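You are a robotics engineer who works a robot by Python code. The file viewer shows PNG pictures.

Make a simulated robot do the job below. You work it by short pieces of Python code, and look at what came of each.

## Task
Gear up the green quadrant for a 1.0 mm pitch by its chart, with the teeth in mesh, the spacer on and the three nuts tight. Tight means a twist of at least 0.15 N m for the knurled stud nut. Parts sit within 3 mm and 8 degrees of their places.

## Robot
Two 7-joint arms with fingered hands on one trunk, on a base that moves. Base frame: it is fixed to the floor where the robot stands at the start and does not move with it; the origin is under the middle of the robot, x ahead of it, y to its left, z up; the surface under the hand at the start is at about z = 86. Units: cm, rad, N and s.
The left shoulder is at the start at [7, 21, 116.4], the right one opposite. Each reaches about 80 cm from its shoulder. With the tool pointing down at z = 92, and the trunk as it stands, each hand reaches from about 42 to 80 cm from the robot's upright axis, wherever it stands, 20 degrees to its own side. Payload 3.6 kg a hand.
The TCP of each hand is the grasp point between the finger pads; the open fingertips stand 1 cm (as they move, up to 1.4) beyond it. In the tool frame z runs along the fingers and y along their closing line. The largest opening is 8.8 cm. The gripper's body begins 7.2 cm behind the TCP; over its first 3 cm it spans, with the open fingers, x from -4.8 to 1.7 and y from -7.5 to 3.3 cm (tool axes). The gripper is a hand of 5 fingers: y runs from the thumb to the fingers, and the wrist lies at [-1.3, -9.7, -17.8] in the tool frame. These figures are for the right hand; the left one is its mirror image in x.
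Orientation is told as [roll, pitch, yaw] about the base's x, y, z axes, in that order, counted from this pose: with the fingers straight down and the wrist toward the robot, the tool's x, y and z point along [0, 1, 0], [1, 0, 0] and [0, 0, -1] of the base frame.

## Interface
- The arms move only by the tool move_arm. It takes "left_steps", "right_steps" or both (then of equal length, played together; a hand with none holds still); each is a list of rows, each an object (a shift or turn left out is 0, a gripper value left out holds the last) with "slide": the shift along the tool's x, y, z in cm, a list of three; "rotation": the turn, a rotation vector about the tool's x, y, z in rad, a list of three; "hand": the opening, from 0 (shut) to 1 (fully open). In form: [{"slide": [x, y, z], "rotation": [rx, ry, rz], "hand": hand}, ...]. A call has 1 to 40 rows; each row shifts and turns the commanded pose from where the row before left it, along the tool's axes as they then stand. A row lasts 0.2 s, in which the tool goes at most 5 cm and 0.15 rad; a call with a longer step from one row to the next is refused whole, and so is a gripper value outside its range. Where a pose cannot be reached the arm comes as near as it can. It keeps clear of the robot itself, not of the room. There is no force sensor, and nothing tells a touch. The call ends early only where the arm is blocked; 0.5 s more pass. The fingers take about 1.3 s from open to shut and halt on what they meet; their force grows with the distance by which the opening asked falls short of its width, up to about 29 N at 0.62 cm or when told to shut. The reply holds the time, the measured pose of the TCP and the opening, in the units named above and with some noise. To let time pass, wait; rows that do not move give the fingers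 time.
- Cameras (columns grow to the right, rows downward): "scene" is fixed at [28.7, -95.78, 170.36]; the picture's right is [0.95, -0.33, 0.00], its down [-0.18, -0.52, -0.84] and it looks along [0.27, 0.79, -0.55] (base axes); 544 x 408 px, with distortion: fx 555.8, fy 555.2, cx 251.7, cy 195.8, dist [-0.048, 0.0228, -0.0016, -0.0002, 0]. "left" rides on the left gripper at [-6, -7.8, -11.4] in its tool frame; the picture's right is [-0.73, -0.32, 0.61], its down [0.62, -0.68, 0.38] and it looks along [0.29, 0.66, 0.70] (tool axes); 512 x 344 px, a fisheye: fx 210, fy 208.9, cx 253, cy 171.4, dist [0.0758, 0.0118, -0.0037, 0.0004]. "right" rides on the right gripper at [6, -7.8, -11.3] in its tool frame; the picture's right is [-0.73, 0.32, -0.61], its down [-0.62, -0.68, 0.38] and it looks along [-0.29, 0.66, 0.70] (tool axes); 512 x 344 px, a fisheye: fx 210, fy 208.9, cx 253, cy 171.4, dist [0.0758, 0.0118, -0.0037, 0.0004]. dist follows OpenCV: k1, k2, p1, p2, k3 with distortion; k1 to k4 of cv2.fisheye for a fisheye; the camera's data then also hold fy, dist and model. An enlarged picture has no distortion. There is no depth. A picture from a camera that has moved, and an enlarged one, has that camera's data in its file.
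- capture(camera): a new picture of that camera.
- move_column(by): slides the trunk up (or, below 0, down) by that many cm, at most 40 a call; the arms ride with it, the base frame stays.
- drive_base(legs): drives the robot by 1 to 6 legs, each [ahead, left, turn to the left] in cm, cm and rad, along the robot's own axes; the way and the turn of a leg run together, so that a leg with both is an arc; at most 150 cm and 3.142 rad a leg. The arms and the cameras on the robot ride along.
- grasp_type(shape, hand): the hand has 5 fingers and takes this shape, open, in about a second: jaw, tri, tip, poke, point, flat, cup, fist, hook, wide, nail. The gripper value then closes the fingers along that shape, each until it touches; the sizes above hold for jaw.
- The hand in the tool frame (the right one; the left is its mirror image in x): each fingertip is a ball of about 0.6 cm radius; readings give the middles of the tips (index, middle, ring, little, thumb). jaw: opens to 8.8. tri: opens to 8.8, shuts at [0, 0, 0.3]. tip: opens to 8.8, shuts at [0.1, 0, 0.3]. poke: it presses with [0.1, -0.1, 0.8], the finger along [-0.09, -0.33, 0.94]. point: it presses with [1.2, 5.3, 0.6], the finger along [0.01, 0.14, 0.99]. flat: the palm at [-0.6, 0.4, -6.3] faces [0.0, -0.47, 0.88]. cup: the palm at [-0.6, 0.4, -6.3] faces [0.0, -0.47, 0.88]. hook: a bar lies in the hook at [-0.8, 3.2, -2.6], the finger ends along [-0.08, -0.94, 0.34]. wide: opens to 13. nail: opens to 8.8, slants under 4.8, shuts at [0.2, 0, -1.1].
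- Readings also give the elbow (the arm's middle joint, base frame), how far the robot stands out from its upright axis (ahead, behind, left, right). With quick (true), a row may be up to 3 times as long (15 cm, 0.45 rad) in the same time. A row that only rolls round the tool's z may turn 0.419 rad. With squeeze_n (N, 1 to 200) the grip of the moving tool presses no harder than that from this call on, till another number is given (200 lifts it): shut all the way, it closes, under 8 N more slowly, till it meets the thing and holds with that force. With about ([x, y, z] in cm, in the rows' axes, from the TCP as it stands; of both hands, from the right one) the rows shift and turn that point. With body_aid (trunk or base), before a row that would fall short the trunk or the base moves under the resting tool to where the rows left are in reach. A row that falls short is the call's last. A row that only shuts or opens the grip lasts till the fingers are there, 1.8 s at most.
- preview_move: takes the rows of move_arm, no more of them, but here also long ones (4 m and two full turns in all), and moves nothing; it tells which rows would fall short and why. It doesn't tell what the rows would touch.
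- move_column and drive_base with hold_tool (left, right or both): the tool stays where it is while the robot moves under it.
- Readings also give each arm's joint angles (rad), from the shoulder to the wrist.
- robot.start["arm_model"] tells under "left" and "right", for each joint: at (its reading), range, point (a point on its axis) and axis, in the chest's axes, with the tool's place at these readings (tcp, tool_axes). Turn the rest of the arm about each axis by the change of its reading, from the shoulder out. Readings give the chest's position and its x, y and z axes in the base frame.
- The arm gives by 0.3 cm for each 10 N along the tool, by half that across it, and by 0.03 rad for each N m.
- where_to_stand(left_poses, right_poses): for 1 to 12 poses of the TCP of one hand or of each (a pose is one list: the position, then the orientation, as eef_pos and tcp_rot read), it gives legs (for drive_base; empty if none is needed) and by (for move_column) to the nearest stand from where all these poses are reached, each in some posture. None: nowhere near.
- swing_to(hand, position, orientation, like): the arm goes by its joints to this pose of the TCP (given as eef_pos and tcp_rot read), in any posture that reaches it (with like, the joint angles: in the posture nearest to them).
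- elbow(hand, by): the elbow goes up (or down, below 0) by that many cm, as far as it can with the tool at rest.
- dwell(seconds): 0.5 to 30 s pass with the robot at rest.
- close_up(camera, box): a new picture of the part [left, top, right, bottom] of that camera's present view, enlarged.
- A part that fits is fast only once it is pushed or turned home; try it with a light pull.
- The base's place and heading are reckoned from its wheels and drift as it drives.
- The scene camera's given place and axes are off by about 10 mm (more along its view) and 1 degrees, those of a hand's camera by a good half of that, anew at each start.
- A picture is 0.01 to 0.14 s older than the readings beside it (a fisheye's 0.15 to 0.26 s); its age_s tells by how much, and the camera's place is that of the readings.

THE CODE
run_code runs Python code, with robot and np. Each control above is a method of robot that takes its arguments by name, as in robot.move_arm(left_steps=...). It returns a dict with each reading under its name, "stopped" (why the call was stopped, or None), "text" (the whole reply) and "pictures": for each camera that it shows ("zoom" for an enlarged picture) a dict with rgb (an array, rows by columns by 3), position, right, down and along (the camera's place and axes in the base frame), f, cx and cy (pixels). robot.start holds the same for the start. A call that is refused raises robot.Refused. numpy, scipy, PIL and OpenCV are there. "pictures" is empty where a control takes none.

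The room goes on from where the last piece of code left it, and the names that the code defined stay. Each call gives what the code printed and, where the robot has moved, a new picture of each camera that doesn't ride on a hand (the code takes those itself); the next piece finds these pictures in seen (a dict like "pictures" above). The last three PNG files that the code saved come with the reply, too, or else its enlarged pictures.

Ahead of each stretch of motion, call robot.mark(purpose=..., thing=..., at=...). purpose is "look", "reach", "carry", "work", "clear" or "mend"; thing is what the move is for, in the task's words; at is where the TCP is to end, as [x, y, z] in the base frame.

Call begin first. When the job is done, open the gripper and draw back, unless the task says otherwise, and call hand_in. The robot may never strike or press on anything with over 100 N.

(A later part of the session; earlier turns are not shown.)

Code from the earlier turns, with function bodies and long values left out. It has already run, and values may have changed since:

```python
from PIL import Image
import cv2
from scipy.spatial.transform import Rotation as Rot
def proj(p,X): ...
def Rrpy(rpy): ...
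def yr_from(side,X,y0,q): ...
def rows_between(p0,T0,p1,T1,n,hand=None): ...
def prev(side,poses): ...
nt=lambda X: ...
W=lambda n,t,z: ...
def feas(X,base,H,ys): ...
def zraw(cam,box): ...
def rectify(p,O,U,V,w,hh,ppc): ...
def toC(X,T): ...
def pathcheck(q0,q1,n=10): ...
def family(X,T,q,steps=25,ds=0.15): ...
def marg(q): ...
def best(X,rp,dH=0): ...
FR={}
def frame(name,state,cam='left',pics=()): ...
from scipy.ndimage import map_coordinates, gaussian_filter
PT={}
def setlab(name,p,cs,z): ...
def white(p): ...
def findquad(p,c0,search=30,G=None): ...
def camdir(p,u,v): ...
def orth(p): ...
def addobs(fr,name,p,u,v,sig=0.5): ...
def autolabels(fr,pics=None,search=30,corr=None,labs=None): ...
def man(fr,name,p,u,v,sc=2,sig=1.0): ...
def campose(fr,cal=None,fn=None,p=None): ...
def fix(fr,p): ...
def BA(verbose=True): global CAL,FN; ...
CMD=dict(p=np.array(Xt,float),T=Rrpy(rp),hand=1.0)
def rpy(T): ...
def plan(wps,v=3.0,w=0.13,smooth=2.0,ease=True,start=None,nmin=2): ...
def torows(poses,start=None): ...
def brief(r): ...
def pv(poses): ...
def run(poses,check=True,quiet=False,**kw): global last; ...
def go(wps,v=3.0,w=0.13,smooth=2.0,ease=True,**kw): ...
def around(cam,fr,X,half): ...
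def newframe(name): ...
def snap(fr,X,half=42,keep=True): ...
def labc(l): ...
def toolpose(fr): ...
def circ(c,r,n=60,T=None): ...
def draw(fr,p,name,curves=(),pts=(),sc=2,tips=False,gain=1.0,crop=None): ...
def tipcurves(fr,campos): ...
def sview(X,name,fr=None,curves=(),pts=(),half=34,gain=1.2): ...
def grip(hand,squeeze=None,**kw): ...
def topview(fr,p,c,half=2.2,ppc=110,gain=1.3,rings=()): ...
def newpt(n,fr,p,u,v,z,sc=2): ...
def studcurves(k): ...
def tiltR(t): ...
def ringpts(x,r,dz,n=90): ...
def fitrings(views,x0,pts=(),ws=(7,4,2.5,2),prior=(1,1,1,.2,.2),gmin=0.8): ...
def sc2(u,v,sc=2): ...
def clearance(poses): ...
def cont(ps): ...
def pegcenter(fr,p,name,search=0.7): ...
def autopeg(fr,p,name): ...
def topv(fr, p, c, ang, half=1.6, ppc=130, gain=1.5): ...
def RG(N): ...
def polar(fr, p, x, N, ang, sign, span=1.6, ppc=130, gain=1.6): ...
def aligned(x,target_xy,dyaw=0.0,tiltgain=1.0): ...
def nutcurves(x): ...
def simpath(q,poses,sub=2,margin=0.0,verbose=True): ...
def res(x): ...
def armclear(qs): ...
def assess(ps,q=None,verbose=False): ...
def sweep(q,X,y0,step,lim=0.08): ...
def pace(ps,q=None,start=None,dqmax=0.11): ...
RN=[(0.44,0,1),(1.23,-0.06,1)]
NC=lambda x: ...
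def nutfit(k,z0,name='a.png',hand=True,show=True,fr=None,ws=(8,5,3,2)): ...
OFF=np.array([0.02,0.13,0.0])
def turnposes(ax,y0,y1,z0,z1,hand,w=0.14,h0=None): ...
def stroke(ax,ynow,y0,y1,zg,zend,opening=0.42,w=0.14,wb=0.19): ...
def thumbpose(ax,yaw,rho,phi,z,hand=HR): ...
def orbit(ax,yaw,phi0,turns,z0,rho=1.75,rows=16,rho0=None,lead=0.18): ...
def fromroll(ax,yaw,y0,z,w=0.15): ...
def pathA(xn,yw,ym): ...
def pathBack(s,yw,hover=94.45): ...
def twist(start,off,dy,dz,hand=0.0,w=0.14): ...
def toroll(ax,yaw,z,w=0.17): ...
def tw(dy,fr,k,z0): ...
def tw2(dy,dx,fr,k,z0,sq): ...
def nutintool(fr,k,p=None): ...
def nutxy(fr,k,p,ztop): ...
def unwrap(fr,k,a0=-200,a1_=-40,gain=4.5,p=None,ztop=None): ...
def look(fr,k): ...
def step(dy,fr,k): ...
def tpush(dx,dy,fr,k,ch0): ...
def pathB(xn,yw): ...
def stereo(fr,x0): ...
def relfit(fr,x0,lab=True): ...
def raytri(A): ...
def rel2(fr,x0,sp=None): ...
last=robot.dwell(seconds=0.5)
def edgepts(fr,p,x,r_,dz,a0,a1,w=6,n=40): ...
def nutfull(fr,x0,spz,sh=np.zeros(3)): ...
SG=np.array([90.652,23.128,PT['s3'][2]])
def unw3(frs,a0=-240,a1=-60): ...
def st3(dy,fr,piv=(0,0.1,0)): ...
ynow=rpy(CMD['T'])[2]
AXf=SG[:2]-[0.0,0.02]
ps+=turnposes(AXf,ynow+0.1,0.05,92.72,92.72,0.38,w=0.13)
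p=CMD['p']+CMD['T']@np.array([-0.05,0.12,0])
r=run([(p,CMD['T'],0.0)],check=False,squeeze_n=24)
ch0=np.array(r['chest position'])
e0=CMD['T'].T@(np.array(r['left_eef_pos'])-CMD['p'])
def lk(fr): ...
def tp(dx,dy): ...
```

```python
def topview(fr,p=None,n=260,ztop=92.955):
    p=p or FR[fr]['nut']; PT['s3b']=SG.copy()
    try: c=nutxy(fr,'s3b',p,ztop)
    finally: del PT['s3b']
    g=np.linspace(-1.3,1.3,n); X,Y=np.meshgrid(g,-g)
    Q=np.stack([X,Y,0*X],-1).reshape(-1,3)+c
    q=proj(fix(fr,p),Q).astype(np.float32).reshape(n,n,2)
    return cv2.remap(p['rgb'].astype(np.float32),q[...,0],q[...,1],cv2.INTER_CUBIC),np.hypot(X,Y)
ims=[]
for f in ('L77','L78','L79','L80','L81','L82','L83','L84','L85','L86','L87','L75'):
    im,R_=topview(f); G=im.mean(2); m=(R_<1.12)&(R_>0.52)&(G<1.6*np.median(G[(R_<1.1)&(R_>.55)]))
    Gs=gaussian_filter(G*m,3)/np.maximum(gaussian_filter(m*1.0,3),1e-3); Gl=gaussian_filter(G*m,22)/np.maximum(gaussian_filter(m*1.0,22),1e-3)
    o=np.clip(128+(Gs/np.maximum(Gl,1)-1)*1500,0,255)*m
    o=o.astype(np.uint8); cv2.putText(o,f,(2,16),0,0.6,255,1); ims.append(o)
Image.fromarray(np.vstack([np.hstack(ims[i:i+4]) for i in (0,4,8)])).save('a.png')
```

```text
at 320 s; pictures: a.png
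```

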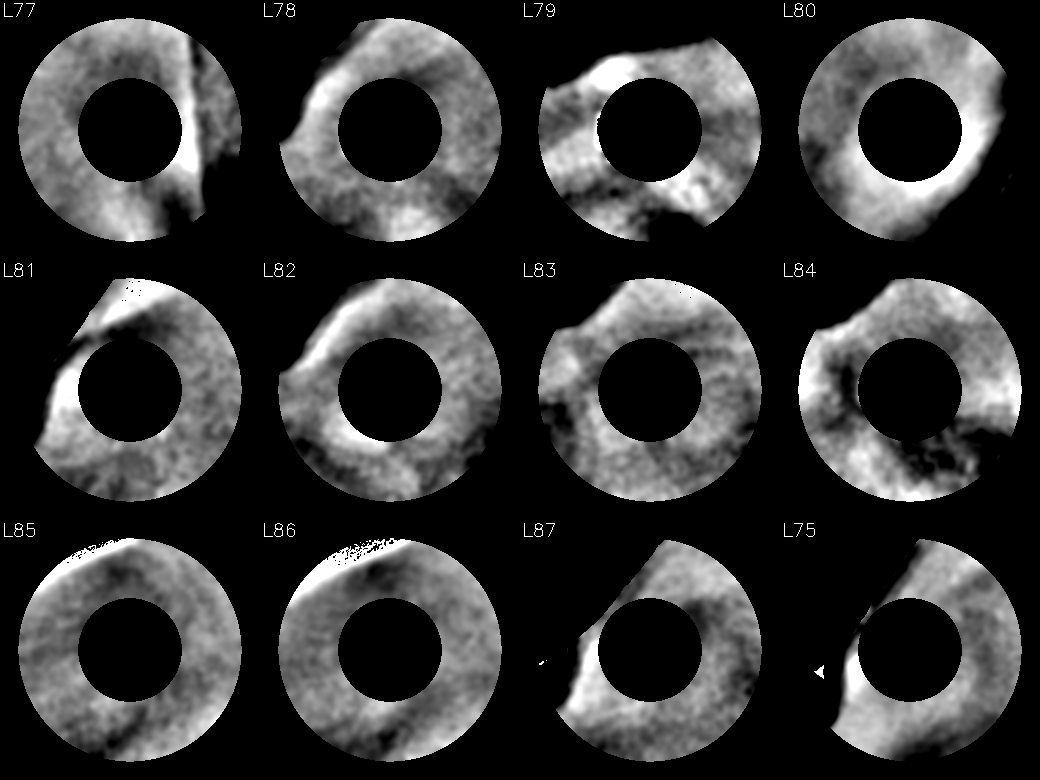

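```python
def avg(n=4):
    global last
    R=[robot.dwell(seconds=0.5) for i in range(n)]; last=R[-1]
    P=np.array([r['left_eef_pos'] for r in R]); Y=np.array([r['left_tcp_rot'] for r in R]); C=np.array([r['chest position'] for r in R]); F=np.array([r['left_fingertips'] for r in R])
    print('tool err',((P-CMD['p'])@CMD['T']).mean(0).round(3),'sd',P.std(0).round(3),'rot err',(Y.mean(0)-rpy(CMD['T'])).round(4),'chest',C.mean(0).round(3),'sd',C.std(0).round(3))
    print('tips',F.mean(0)[[0,1,4]].round(2).tolist(),'sd',F.std(0).max().round(2),'w',[r['left_gripper_width'] for r in R])
avg(3); lk('L88')
unw3(('L85','L86','L87','L88'))
Image.fromarray(np.hstack([draw(f,FR[f]['nut'],None,[],sc=1,gain=2.4,tips=True) for f in ('L86','L87','L88')])).save('a.png')
draw('S',FR['L88']['sp'],'c.png',[],sc=2,gain=2.2)
```

```text
tool err [-0.26  -0.216 -0.023] sd [0.052 0.144 0.012] rot err [-0.003  0.002 -0.001] chest [ 36.92  -19.683 138.107] sd [0.064 0.097 0.024]
tips [[-0.72, 0.68, 0.2], [0.9, 1.51, 0.32], [-0.05, -1.29, 0.15]] sd 0.31 w [1.29, 1.3, 1.26]
L88 yaw -0.151 lag -0.0010 tool err [-0.47 -0.26 -0.04] chest [-0.18 -0.11 -0.11] tips [[-0.71, 0.5, 0.09], [0.46, 1.55, 0.31], [0.09, -1.32, 0.15]]
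fit [90.662 23.108 92.953  0.026 -0.014] inl 131 / 141
   top 0.466
L85 nut in tool [-0.15  0.21 -0.35]
L86 nut in tool [ 0.04  0.2  -0.26]
L87 nut in tool [ 0.28  0.3  -0.24]
L88 nut in tool [ 0.75  0.24 -0.2 ]
at 321 s; pictures: scene, b.png, a.png, c.png
```

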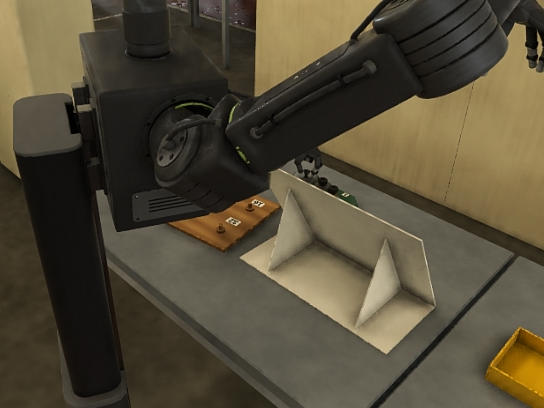

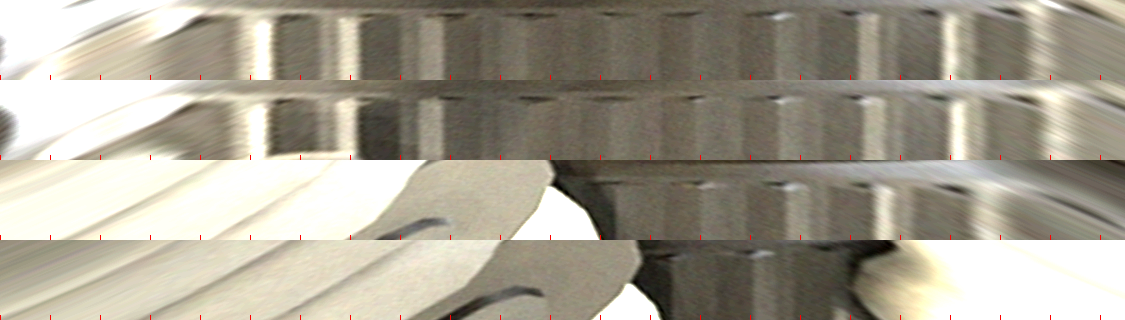

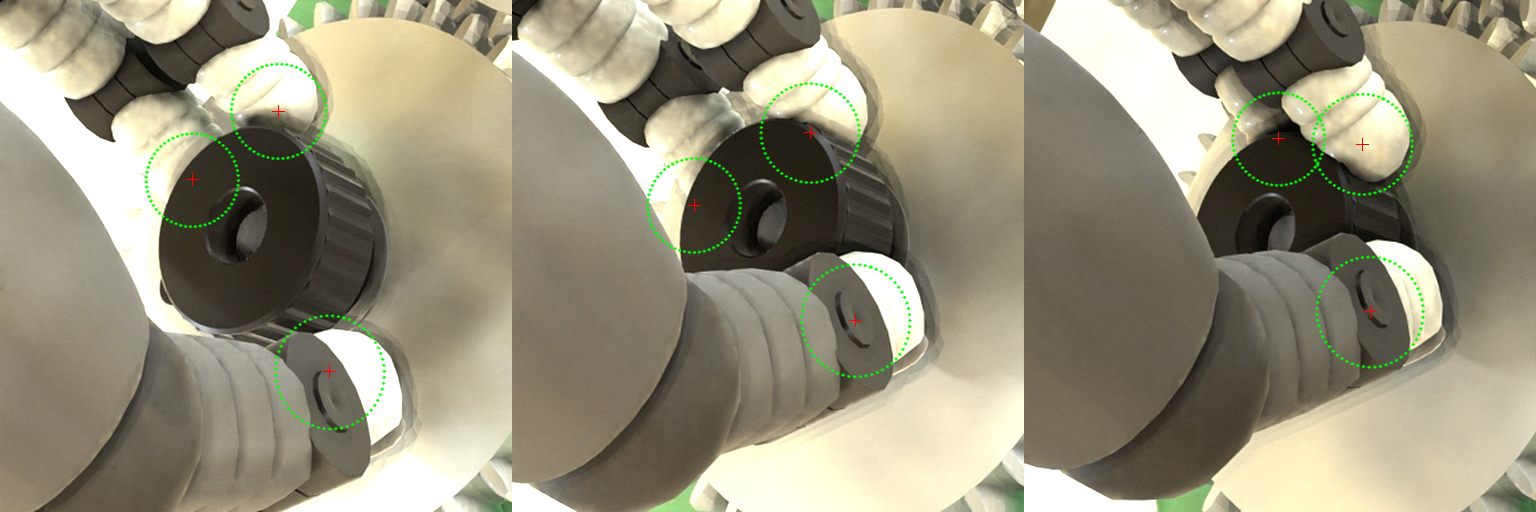

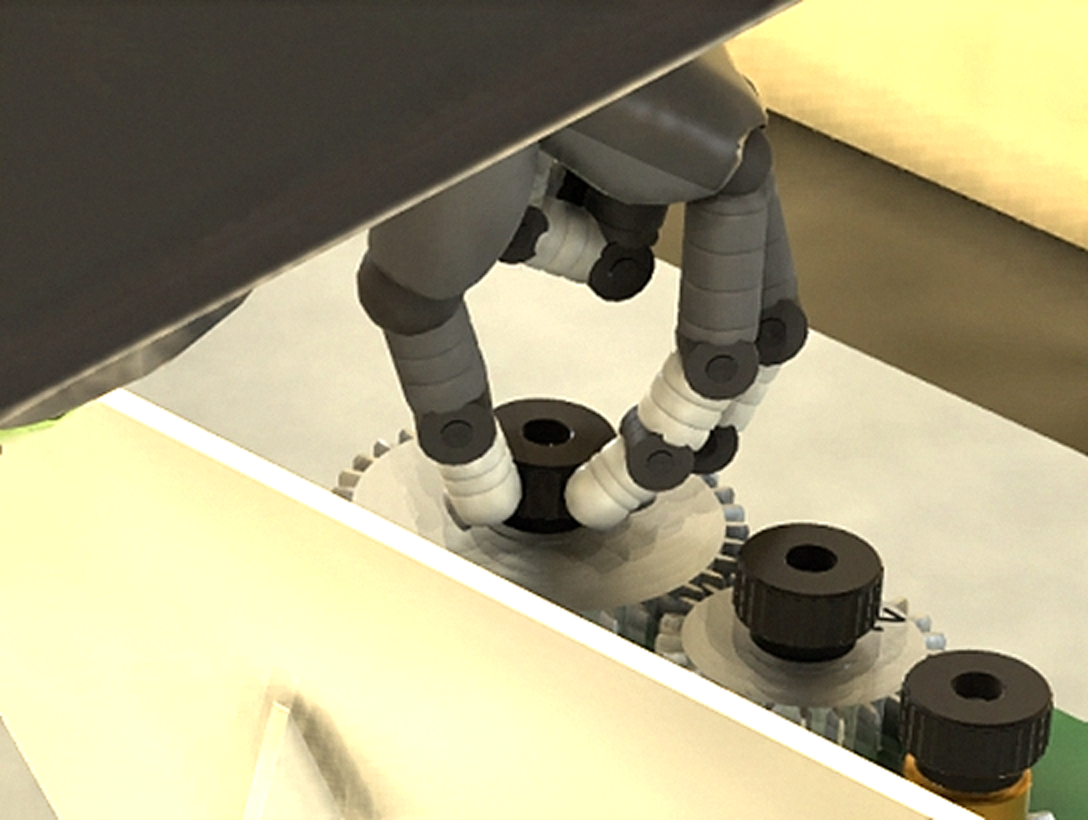

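```python
robot.mark(purpose='mend',thing='release the slipping grip on the third nut',at=list(CMD['p'].round(2)))
Tn=Rrpy([0,0,-0.02]); pn=np.r_[SG[:2]-[-0.08,0.0],92.72]-Tn@OFF
ps=[(CMD['p'].copy(),CMD['T'],0.4),((CMD['p']+pn)/2,Rrpy([0,0,-0.08]),0.4),(pn,Tn,0.4)]
r=run(ps,check=False,squeeze_n=15)
last=robot.dwell(seconds=0.5); brief(last)
lk('L89')
unw3(('L82','L85','L86','L87','L88','L89'))
draw('L89',FR['L89']['nut'],'a.png',[],sc=1,gain=2.4,tips=True)
```

```text
t 323.4 stop None pos [90.53, 23.14, 92.83] err [-0.07  0.03  0.11] rot [-0.002, 0.005, -0.021] w 3.49 
 q [0.415, 0.956, -0.705, 1.272, 0.969, -0.6, 0.169] elb [53.28, 25.4, 121.44] chest [37.1, -19.63, 138.13] 
 tips [[-0.84, 2.28, 0.35], [0.67, 2.32, 0.33], [-0.02, -2.33, 0.28]]
t 323.9 stop None pos [90.54, 23.14, 92.81] err [-0.06  0.03  0.09] rot [-0.002, 0.005, -0.021] w 3.49 
 q [0.415, 0.956, -0.705, 1.272, 0.967, -0.6, 0.169] elb [53.28, 25.4, 121.44] chest [37.1, -19.62, 138.13] 
 tips [[-0.84, 2.28, 0.35], [0.67, 2.32, 0.33], [-0.02, -2.33, 0.28]]
L89 yaw -0.021 lag -0.0010 tool err [ 0.03 -0.06 -0.09] chest [ 0.04 -0.05 -0.1 ] tips [[-0.84, 2.28, 0.35], [0.67, 2.32, 0.33], [-0.02, -2.33, 0.28]]
fit [90.667 23.108 92.948  0.026 -0.013] inl 132 / 163
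   top 0.461
L82 nut in tool [-0.14  0.24 -0.16]
L85 nut in tool [-0.15  0.21 -0.35]
L86 nut in tool [ 0.04  0.2  -0.26]
L87 nut in tool [ 0.28  0.3  -0.24]
L88 nut in tool [ 0.75  0.24 -0.2 ]
L89 nut in tool [-0.05  0.09 -0.15]
at 324 s; pictures: scene, b.png, a.png
```

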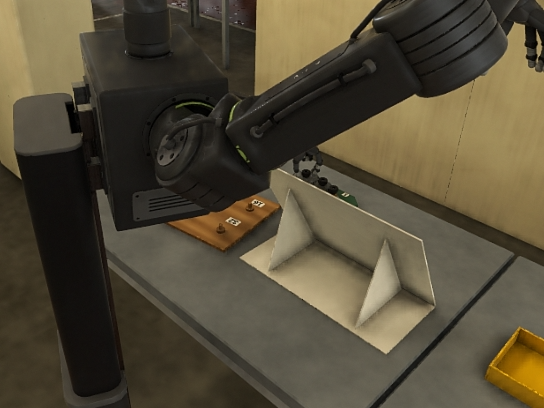

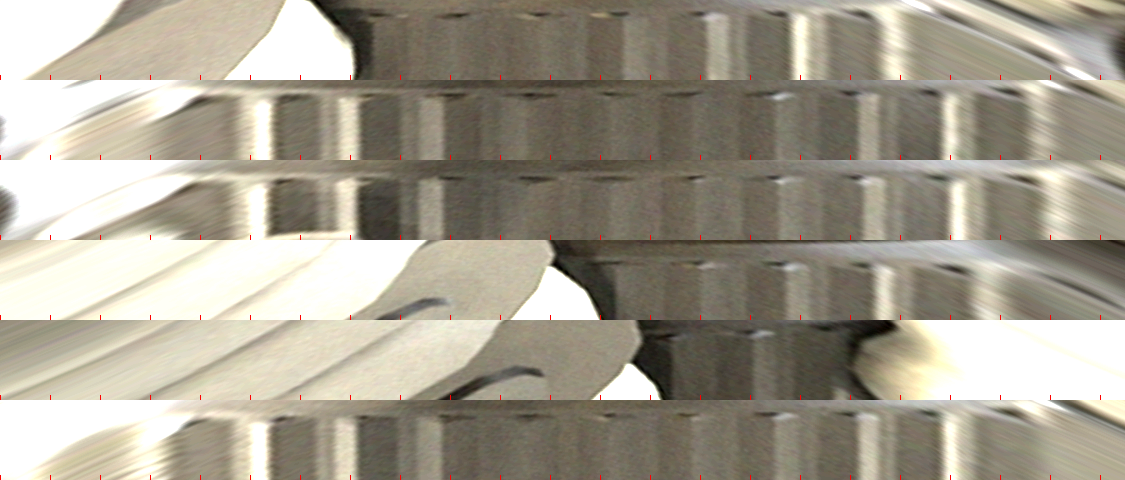

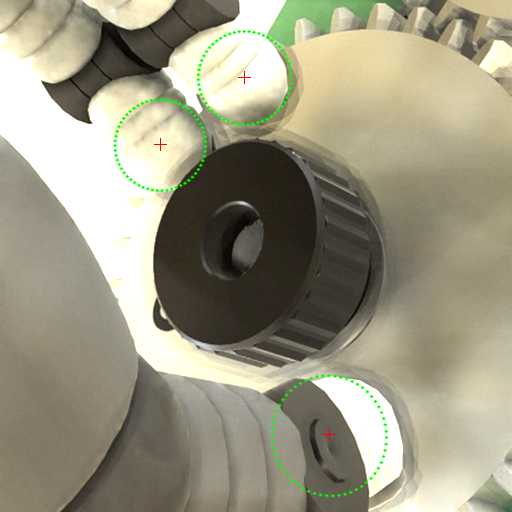

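```python
def hts(k,n=5,z0=92.95):
    o=[]
    import io,contextlib
    for i in range(n):
        with contextlib.redirect_stdout(io.StringIO()):
            o.append(nutfit(k,z0,show=False,ws=(4,3,2)))
    o=np.array(o); print(k,(o[:,2]-PT[k][2]).round(4),o.mean(0).round(4))
for k in ('s3','s2','s1'): hts(k)
Image.fromarray(np.hstack([draw('S',FR[f]['sp'],None,[],sc=3,gain=2.4,crop=(600,450,1050,900)) for f in ('L86','L87','L89')])).save('a.png')
```

```text
s3 [0.462 0.463 0.463 0.462 0.463] [90.667 23.108 92.949  0.025 -0.014]
s2 [0.43  0.429 0.428 0.429 0.43 ] [93.278 17.717 92.912  0.025 -0.015]
s1 [0.455 0.455 0.455 0.455 0.455] [94.142 12.97  92.94   0.023 -0.001]
at 324 s; pictures: a.png
```

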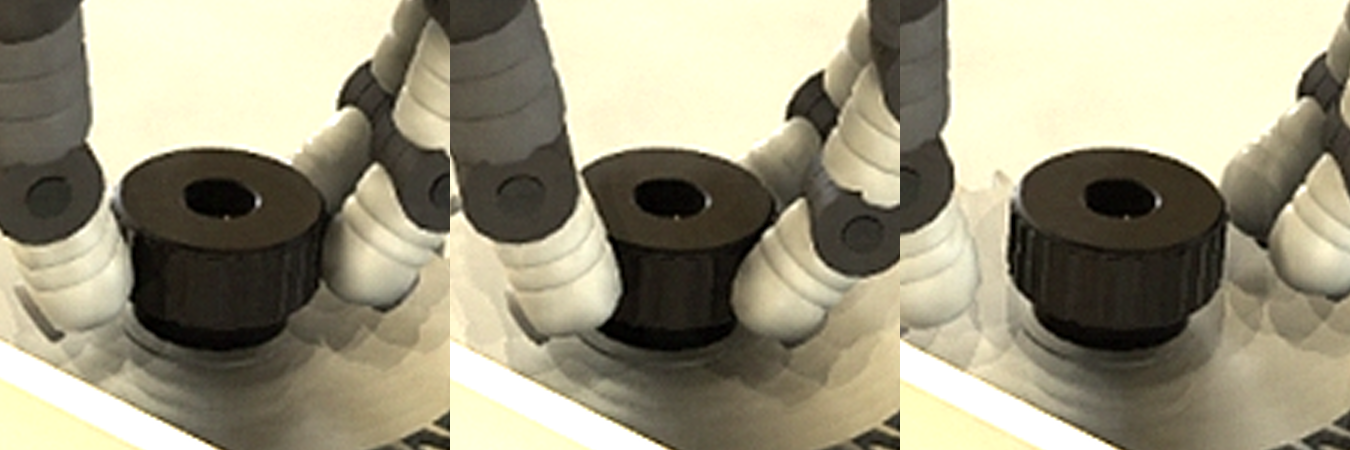

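```python
T=CMD['T'].copy(); h=0.4
e89=np.array(last['left_eef_pos'])-CMD['p']; ch89=np.array(last['chest position'])
c0=CMD['p']+T@np.array([-0.05,0.09,0]); c0[2]=92.68   # commanded place of the nut's axis
th=np.array([0.0,-2.33,0])
def tpos(x,y): return (c0+T@np.array([x,y,0])-T@th,T,h)
ps=[tpos(-0.1,-1.75),tpos(0.0,-1.15),tpos(0.3,-0.75),tpos(0.7,-0.65),tpos(1.05,-0.65)]
robot.mark(purpose='work',thing='final measured twist on the third nut',at=list(ps[-1][0].round(2)))
r=run(ps,squeeze_n=29)
def torque(fr):
    r=last; e=T.T@(np.array(r['left_eef_pos'])-CMD['p']); ch=T.T@(np.array(r['chest position'])-ch89)
    tip=np.array(r['left_eef_pos'])+Rrpy(r['left_tcp_rot'])@np.array(r['left_fingertips'][4]); d=T.T@(tip-SG); u=d[:2]/np.linalg.norm(d[:2])
    F=-e[:2]/0.015; print('err',e.round(2),'chest',ch.round(2),'tip rel',d.round(2),'F',F.round(0),'torque CW %.3f'%(0.0125*(u[0]*F[1]-u[1]*F[0])),'normal %.0f'%(-(u@F)))
torque('L90'); lk('L90')
unw3(('L89','L90'))
draw('L90',FR['L90']['nut'],'a.png',[],sc=1,gain=2.4,tips=True)
```

```text
t 325.5 stop None pos [92.05, 23.95, 92.78] err [-0.34 -0.13  0.1 ] rot [0.0, 0.005, -0.022] w 3.74 
 q [0.482, 0.909, -0.716, 1.161, 1.035, -0.607, 0.058] elb [54.91, 24.47, 121.36] chest [36.92, -19.44, 138.14] 
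 tips [[-0.84, 2.28, 0.35], [0.67, 2.32, 0.33], [0.17, -2.63, 0.22]]
err [-0.13 -0.34 -0.1 ] chest [ 0.18 -0.18 -0.01] tip rel [ 1.03 -1.25 -0.09] F [ 9. 23.] torque CW 0.264 normal 12
L90 yaw -0.022 lag -0.0020 tool err [-0.13 -0.34 -0.1 ] chest [ 0.22 -0.23 -0.11] tips [[-0.84, 2.28, 0.35], [0.67, 2.32, 0.33], [0.17, -2.63, 0.22]]
fit [90.668 23.108 92.951  0.025 -0.013] inl 150 / 167
   top 0.465
L89 nut in tool [-0.05  0.09 -0.15]
L90 nut in tool [-0.79 -1.23 -0.17]
at 325 s; pictures: scene, b.png, a.png
```

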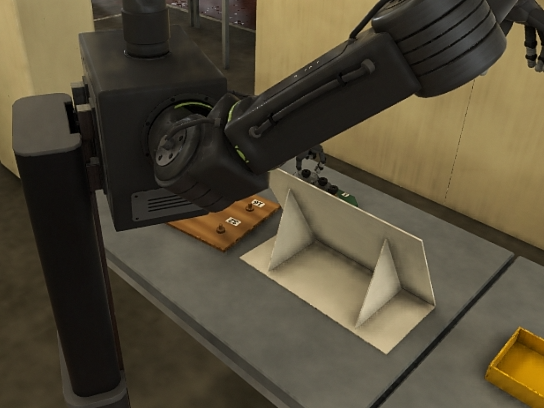

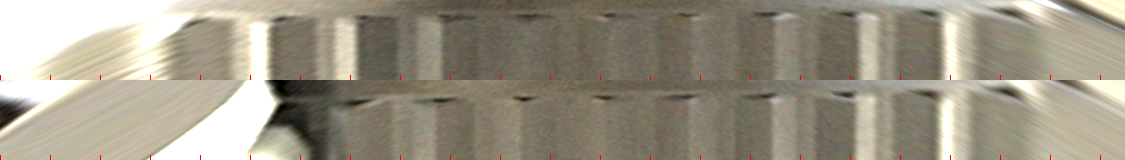

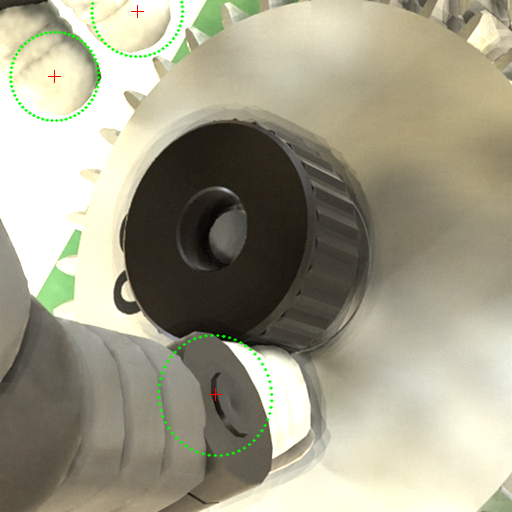

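```python
for i in range(3):
    last=robot.dwell(seconds=0.5); torque(''); print('   ',last['left_fingertips'][4],last['left_joint angles'])
lk('L91')
unw3(('L89','L90','L91'))
Image.fromarray(np.hstack([draw(f,FR[f]['nut'],None,[],sc=1,gain=2.4,tips=True) for f in ('L89','L90','L91')])).save('a.png')
draw('S',FR['L91']['sp'],'c.png',[],sc=2,gain=2.2)
```

```text
err [-0.11 -0.24 -0.06] chest [ 0.23 -0.19 -0.01] tip rel [ 1.21 -0.94 -0.07] F [ 7. 16.] torque CW 0.213 normal 4
    [0.33, -2.42, 0.2] [0.482, 0.909, -0.716, 1.161, 1.035, -0.606, 0.056]
err [ 0.12 -0.35 -0.02] chest [ 0.09 -0.21 -0.07] tip rel [ 1.31 -1.04 -0.  ] F [-8. 24.] torque CW 0.169 normal 21
    [0.21, -2.41, 0.22] [0.482, 0.911, -0.716, 1.161, 1.037, -0.607, 0.054]
err [ 0.15 -0.35 -0.04] chest [ 0.11 -0.21 -0.07] tip rel [ 1.2  -1.12  0.01] F [-10.  24.] torque CW 0.132 normal 23
    [0.07, -2.48, 0.26] [0.482, 0.911, -0.716, 1.161, 1.037, -0.607, 0.052]
L91 yaw -0.021 lag -0.0010 tool err [ 0.15 -0.35 -0.04] chest [ 0.14 -0.26 -0.17] tips [[-0.84, 2.28, 0.35], [0.67, 2.32, 0.33], [0.07, -2.48, 0.26]]
fit [90.645 23.059 92.988  0.023 -0.003] inl 147 / 163
   top 0.501
L89 nut in tool [-0.05  0.09 -0.15]
L90 nut in tool [-0.79 -1.23 -0.17]
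L91 nut in tool [-1.16 -1.25 -0.23]
at 327 s; pictures: scene, b.png, a.png, c.png
```

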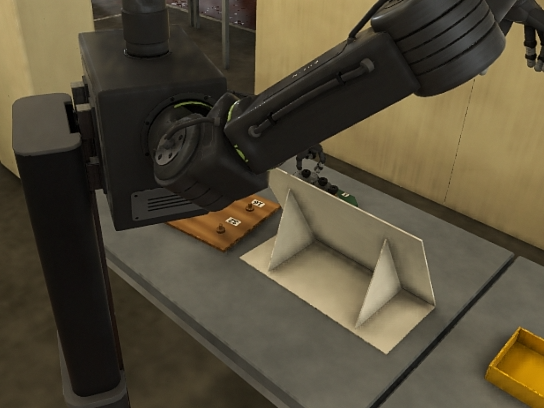

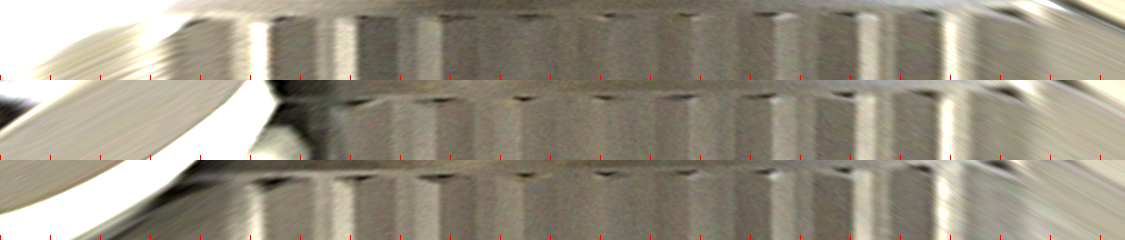

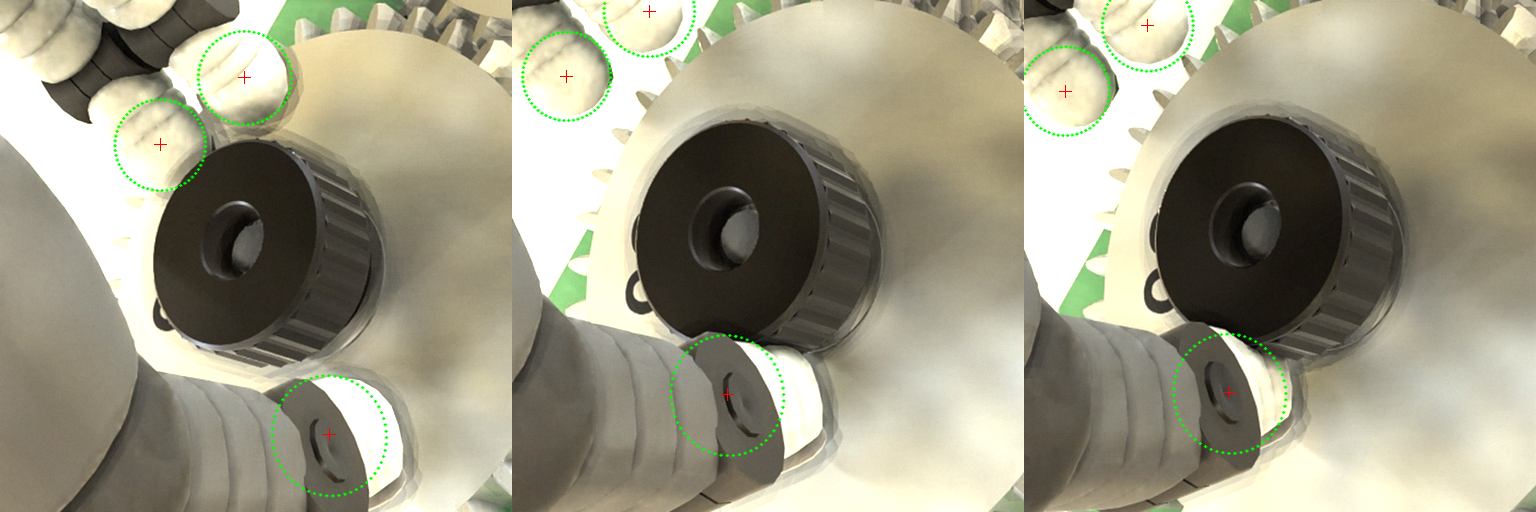

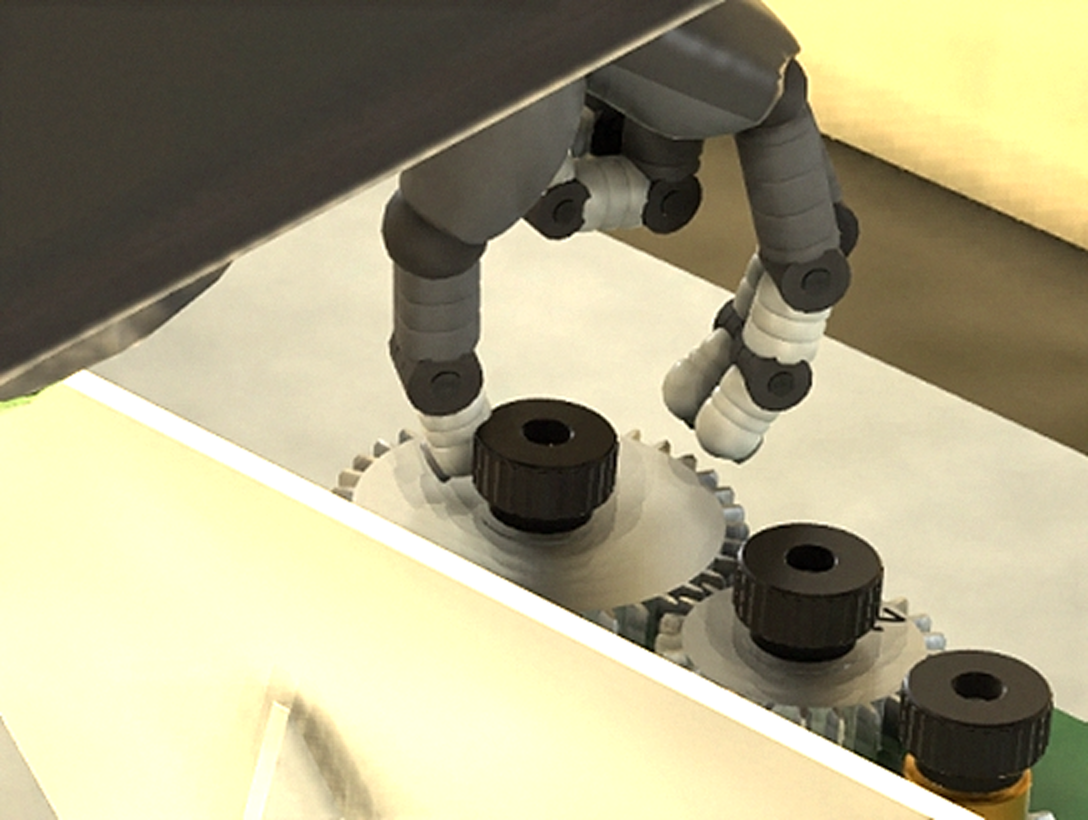

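```python
T=CMD['T'].copy()
def tp2(x,y,yaw):
    Ty=Rrpy([0,0,yaw]); return (c0+T@np.array([x,y,0])-Ty@th,Ty,0.4)
Tg=Rrpy([0,0,0.3]); pg=np.r_[SG[:2]-[-0.03,0.02],92.70]-Tg@OFF
ps=[tp2(1.3,-1.3,-0.02),tp2(0.9,-2.0,0.06),tp2(0.0,-2.35,0.18),(pg,Tg,0.4)]
robot.mark(purpose='reach',thing='third nut on stud 3, centred grip for the last twist',at=list(pg.round(2)))
r=run(ps)
last=robot.dwell(seconds=0.5)
lk('L92')
unw3(('L89','L91','L92'))
draw('L92',FR['L92']['nut'],'a.png',[],sc=1,gain=2.4,tips=True)
```

```text
t 328.4 stop None pos [90.61, 22.8, 92.72] err [ 0.05 -0.25  0.02] rot [0.003, 0.0, 0.298] w 3.38 
 q [0.358, 0.902, -0.63, 1.365, 0.541, -0.766, 0.737] elb [52.8, 24.21, 119.93] chest [37.13, -19.59, 138.27] 
 tips [[-0.84, 2.28, 0.35], [0.67, 2.32, 0.33], [-0.16, -2.34, 0.21]]
L92 yaw 0.297 lag -0.0030 tool err [-0.23 -0.07 -0.01] chest [ 0.05 -0.03 -0.24] tips [[-0.84, 2.28, 0.35], [0.67, 2.32, 0.33], [0.04, -2.41, 0.17]]
fit [90.67  23.108 92.949  0.028 -0.012] inl 140 / 166
   top 0.463
L89 nut in tool [-0.05  0.09 -0.15]
L91 nut in tool [-1.16 -1.25 -0.23]
L92 nut in tool [ 0.3   0.19 -0.24]
at 329 s; pictures: scene, b.png, a.png
```

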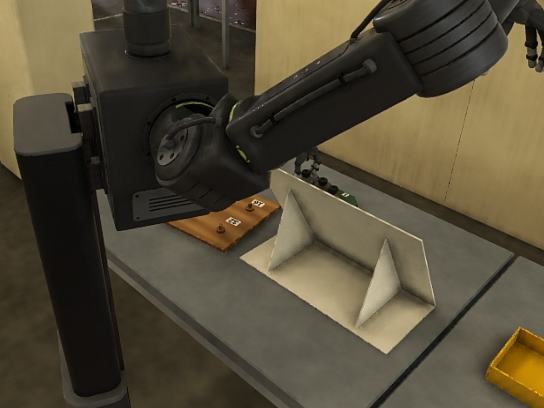

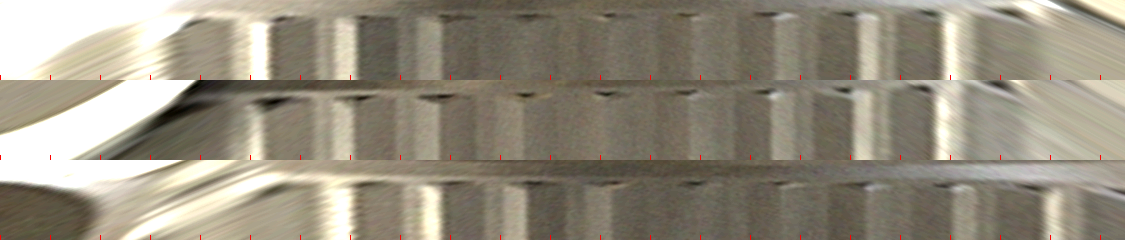

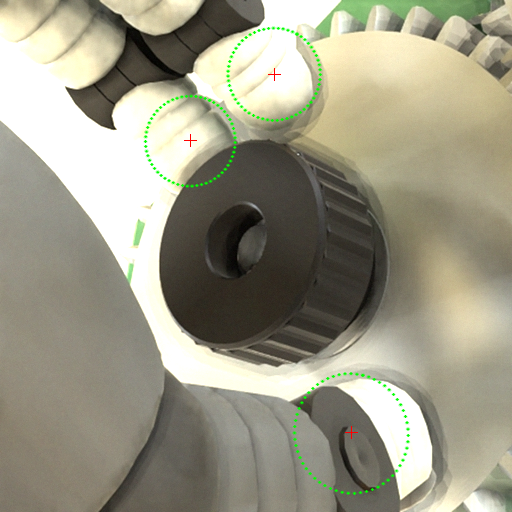

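```python
T=CMD['T'].copy(); p=CMD['p']+T@np.array([0.22,0.06,0])
ps=[(p,T,0.33),(p,T,0.0)]
ps+=twist(cont(ps),[0,0.08,0],-0.6,0.0,w=0.145)
robot.mark(purpose='work',thing='last firm twist of the third nut',at=list(ps[-1][0].round(2)))
r=run(ps,squeeze_n=22,check=False,quiet=True); rA=r; cA=dict(CMD)
r=run([(CMD['p'].copy(),CMD['T'],0.42)],check=False,quiet=True)
print('end of twist: err',(cA['T'].T@(np.array(rA['left_eef_pos'])-cA['p'])).round(2),'yaw lag %.4f'%(rA['left_tcp_rot'][2]-rpy(cA['T'])[2]),rA['left_fingertips'],rA['left_gripper_width'],rA['stopped'])
lk('L93')
unw3(('L89','L91','L92','L93'))
draw('L93',FR['L93']['nut'],'a.png',[],sc=1,gain=2.4,tips=True); hts('s3')
```

```text
end of twist: err [ 0.29 -0.15  0.22] yaw lag 0.0070 [[-0.67, 1.69, 0.39], [0.71, 1.04, 0.2], [2.06, -0.44, -5.44], [3.08, -0.49, -5.88], [-0.1, -1.33, 0.19]] 1.69 None
L93 yaw -0.296 lag 0.0040 tool err [-0.21 -0.13  0.18] chest [-0.01 -0.07 -0.25] tips [[-0.73, 2.41, 0.45], [0.71, 2.4, 0.33], [-0.04, -2.59, 0.22]]
fit [90.645 23.061 92.981  0.024 -0.015] inl 146 / 167
   top 0.494
L89 nut in tool [-0.05  0.09 -0.15]
L91 nut in tool [-1.16 -1.25 -0.23]
L92 nut in tool [ 0.3   0.19 -0.24]
L93 nut in tool [-0.04  0.38 -0.44]
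s3 [0.464 0.464 0.493 0.464 0.497] [90.659 23.089 92.963  0.023 -0.015]
at 334 s; pictures: scene, b.png, a.png
```

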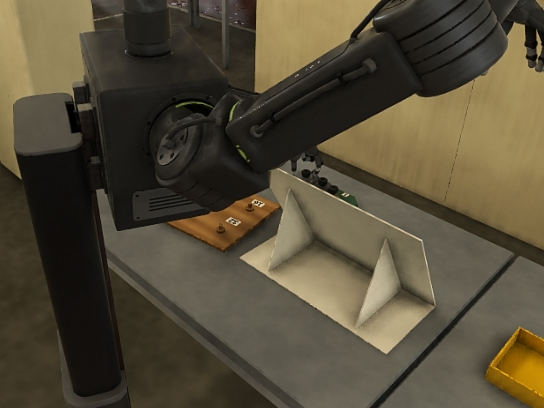

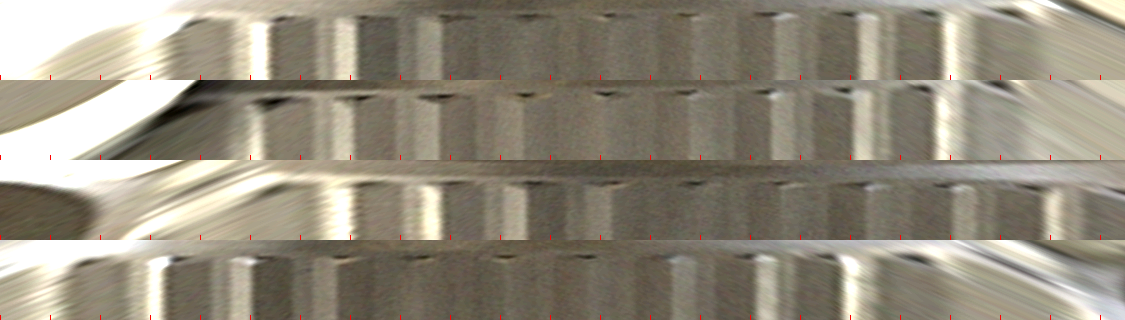

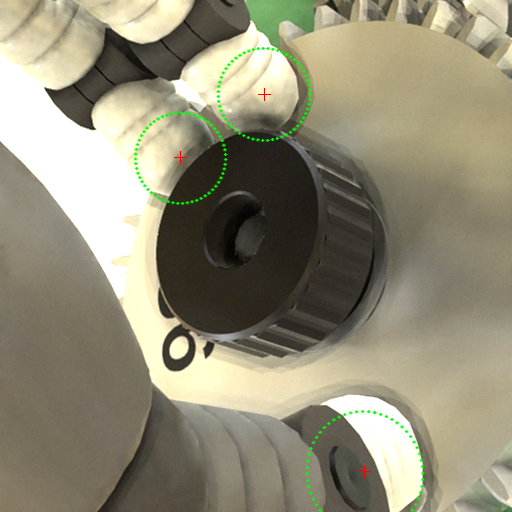

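```python
rows={'s1':[],'s2':[]}
for f in FR:
    if f.startswith('L') and 'nut' in FR[f] and f[1:].isdigit():
        s=FR[f]['state']; X=np.array(s['left_eef_pos'])
        k=min(('s1','s2','s3'),key=lambda k:np.linalg.norm(X[:2]-PT[k][:2]))
        if k!='s3' and np.linalg.norm(X[:2]-PT[k][:2])<4.5:
            rows[k].append(f); print(k,f,'t',s['clock'],X,'yaw',s['left_tcp_rot'][2],'w',s['left_gripper_width'],[s['left_fingertips'][i] for i in (0,1,4)])
```

```text
s2 L30 t 122.3 [93.13 17.62 93.38] yaw 0.298 w 1.69 [[-0.69, 1.33, 0.4], [0.73, 1.45, 0.4], [0.04, -1.58, 0.17]]
s2 L31 t 123.0 [93.15 17.59 93.15] yaw 0.298 w 1.69 [[-0.79, 1.3, 0.36], [0.73, 1.45, 0.4], [0.04, -1.58, 0.17]]
s2 L32 t 125.5 [93.14 17.76 93.03] yaw -0.9 w 1.78 [[-0.89, 1.35, 0.27], [0.73, 1.45, 0.4], [0.04, -1.58, 0.17]]
s2 L33 t 133.8 [93.15 17.75 92.85] yaw -0.902 w 1.94 [[-0.73, 1.43, 0.27], [0.8, 1.41, 0.29], [-0.08, -1.57, 0.25]]
s2 L34 t 140.8 [94.94 18.2  93.05] yaw 0.302 w 5.59 [[-0.71, 3.39, 0.29], [0.74, 3.53, 0.26], [0.05, -3.53, 0.19]]
s2 L35 t 144.6 [95.25 18.26 93.01] yaw 0.304 w 5.94 [[-0.71, 3.39, 0.29], [0.74, 3.53, 0.26], [0.3, -3.71, 0.19]]
s2 L36 t 148.4 [95.27 18.14 93.04] yaw 0.304 w 5.73 [[-0.71, 3.39, 0.29], [0.74, 3.53, 0.26], [-0.08, -3.77, 0.16]]
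s2 L37 t 156.0 [95.35 18.12 92.63] yaw 0.304 w 5.92 [[-0.71, 3.39, 0.29], [0.74, 3.53, 0.26], [0.13, -3.74, 0.19]]
s2 L38 t 164.6 [95.35 18.12 92.78] yaw 0.304 w 5.75 [[-0.71, 3.39, 0.29], [0.74, 3.53, 0.26], [-0.25, -3.77, 0.27]]
s2 L39 t 170.1 [92.94 17.25 92.49] yaw -0.858 w 1.12 [[-0.56, 0.79, 0.19], [0.73, 1.24, 0.31], [-1.17, 0.09, -0.27]]
s2 L40 t 171.0 [93.46 16.67 93.18] yaw -0.854 w 3.72 [[-0.71, 2.59, 0.3], [0.72, 2.59, 0.3], [-1.21, -1.03, -0.14]]
s2 L41 t 172.5 [91.72 16.53 95.35] yaw -0.854 w 3.79 [[-0.7, 2.47, 0.36], [0.72, 2.49, 0.26], [0.0, -2.6, 0.33]]
s1 L45 t 191.2 [93.97 12.97 93.56] yaw 0.299 w 1.52 [[-0.68, 1.46, 0.4], [0.76, 1.35, 0.3], [0.02, -1.58, 0.11]]
s1 L46 t 194.2 [94.15 13.02 93.08] yaw -0.942 w 1.63 [[-0.82, 1.34, 0.37], [0.78, 1.34, 0.27], [-0.05, -1.67, 0.12]]
s1 L47 t 203.4 [96.15 13.5  92.98] yaw 0.204 w 5.85 [[-0.66, 3.48, 0.32], [0.68, 3.52, 0.26], [0.18, -3.94, 0.25]]
s1 L48 t 211.9 [96.31 13.39 92.38] yaw 0.204 w 5.83 [[-0.66, 3.48, 0.32], [0.68, 3.52, 0.26], [-0.14, -3.99, 0.26]]
s1 L49 t 220.3 [96.08 13.49 92.73] yaw 0.204 w 5.83 [[-0.66, 3.48, 0.32], [0.68, 3.52, 0.26], [-0.13, -3.81, 0.14]]
s1 L50 t 223.1 [93.92 13.09 92.64] yaw 0.498 w 1.89 [[-0.7, 1.53, 0.28], [0.74, 1.36, 0.25], [0.02, -1.53, 0.2]]
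s1 L51 t 225.2 [93.95 13.32 92.66] yaw -0.099 w 1.59 [[-0.75, 1.71, 0.36], [0.63, 1.25, 0.15], [-0.2, -1.51, 0.22]]
s1 L52 t 226.5 [93.99 13.18 92.64] yaw -0.395 w 1.6 [[-0.75, 1.71, 0.36], [0.8, 1.31, 0.27], [-0.29, -1.46, 0.43]]
s1 L53 t 228.1 [94.62 12.97 92.77] yaw -0.652 w 0.46 [[-0.57, 0.94, 0.41], [0.55, 0.98, 0.28], [0.82, 0.61, -0.42]]
s1 L54 t 232.3 [94.01 12.88 92.8 ] yaw 0.298 w 3.74 [[-0.72, 2.5, 0.25], [0.66, 2.49, 0.34], [-0.09, -2.58, 0.15]]
s1 L55 t 234.0 [94.13 13.07 92.6 ] yaw 0.298 w 1.82 [[-0.69, 1.39, 0.38], [0.85, 1.25, 0.26], [0.07, -1.7, 0.2]]
s1 L56 t 235.0 [93.99 13.17 92.75] yaw 0.181 w 1.73 [[-0.75, 1.27, 0.27], [0.65, 1.1, 0.34], [-0.17, -1.67, 0.17]]
s1 L57 t 236.0 [94.23 13.38 92.77] yaw 0.066 w 1.6 [[-0.82, 1.41, 0.28], [0.71, 0.98, 0.33], [0.02, -1.59, 0.15]]
s1 L58 t 237.4 [94.3  13.67 92.82] yaw -0.286 w 1.33 [[-0.8, 1.38, 0.41], [0.81, 0.5, 0.19], [0.24, -1.57, 0.22]]
s1 L59 t 239.4 [94.09 13.   92.85] yaw -0.287 w 3.8 [[-0.68, 2.4, 0.29], [0.76, 2.51, 0.34], [0.1, -2.49, 0.23]]
s1 L60 t 241.0 [94.05 13.01 92.84] yaw -0.287 w 1.89 [[-0.82, 1.43, 0.31], [0.69, 1.3, 0.21], [-0.05, -1.67, 0.15]]
s1 L61 t 242.1 [93.9  12.77 92.75] yaw -0.344 w 1.72 [[-0.68, 1.35, 0.27], [1.02, 1.32, 0.23], [-0.02, -1.54, 0.21]]
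s1 L62 t 243.1 [93.84 12.42 92.76] yaw -0.479 w 1.63 [[-0.68, 1.04, 0.18], [0.9, 1.28, 0.28], [-0.02, -1.54, 0.21]]
at 334 s; pictures: none, as the robot has not moved
```

```python
def stack(frs,k,name,a0=-240,a1=-40,zt=None):
    ims=[]
    import io,contextlib
    for f in frs:
        with contextlib.redirect_stdout(io.StringIO()):
            im=unwrap(f,k,a0,a1,ztop=zt).copy()
        cv2.putText(im,f,(2,16),0,0.6,(255,0,0),2); ims.append(im)
    Image.fromarray(np.vstack(ims)).save(name)
stack(['L48','L49','L50','L51','L52','L53','L54','L55','L56','L57','L58','L59','L60','L61','L62'],'s1','a.png',zt=92.94)
stack(['L37','L38','L39','L40','L41'],'s2','b.png',zt=92.92)
last=robot.dwell(seconds=0.5); lk('L94')
PT['s3b']=SG.copy(); stack(['L75','L79','L80','L81','L82','L85','L89','L92','L93','L94'],'s3b','c.png',zt=92.955); del PT['s3b']
```

```text
L94 yaw -0.296 lag 0.0040 tool err [-0.19 -0.13  0.19] chest [ 0.01 -0.07 -0.25] tips [[-0.73, 2.41, 0.45], [0.71, 2.4, 0.33], [-0.04, -2.59, 0.22]]
fit [90.67  23.108 92.952  0.022 -0.013] inl 147 / 169
   top 0.465
at 334 s; pictures: scene, a.png, b.png, c.png
```

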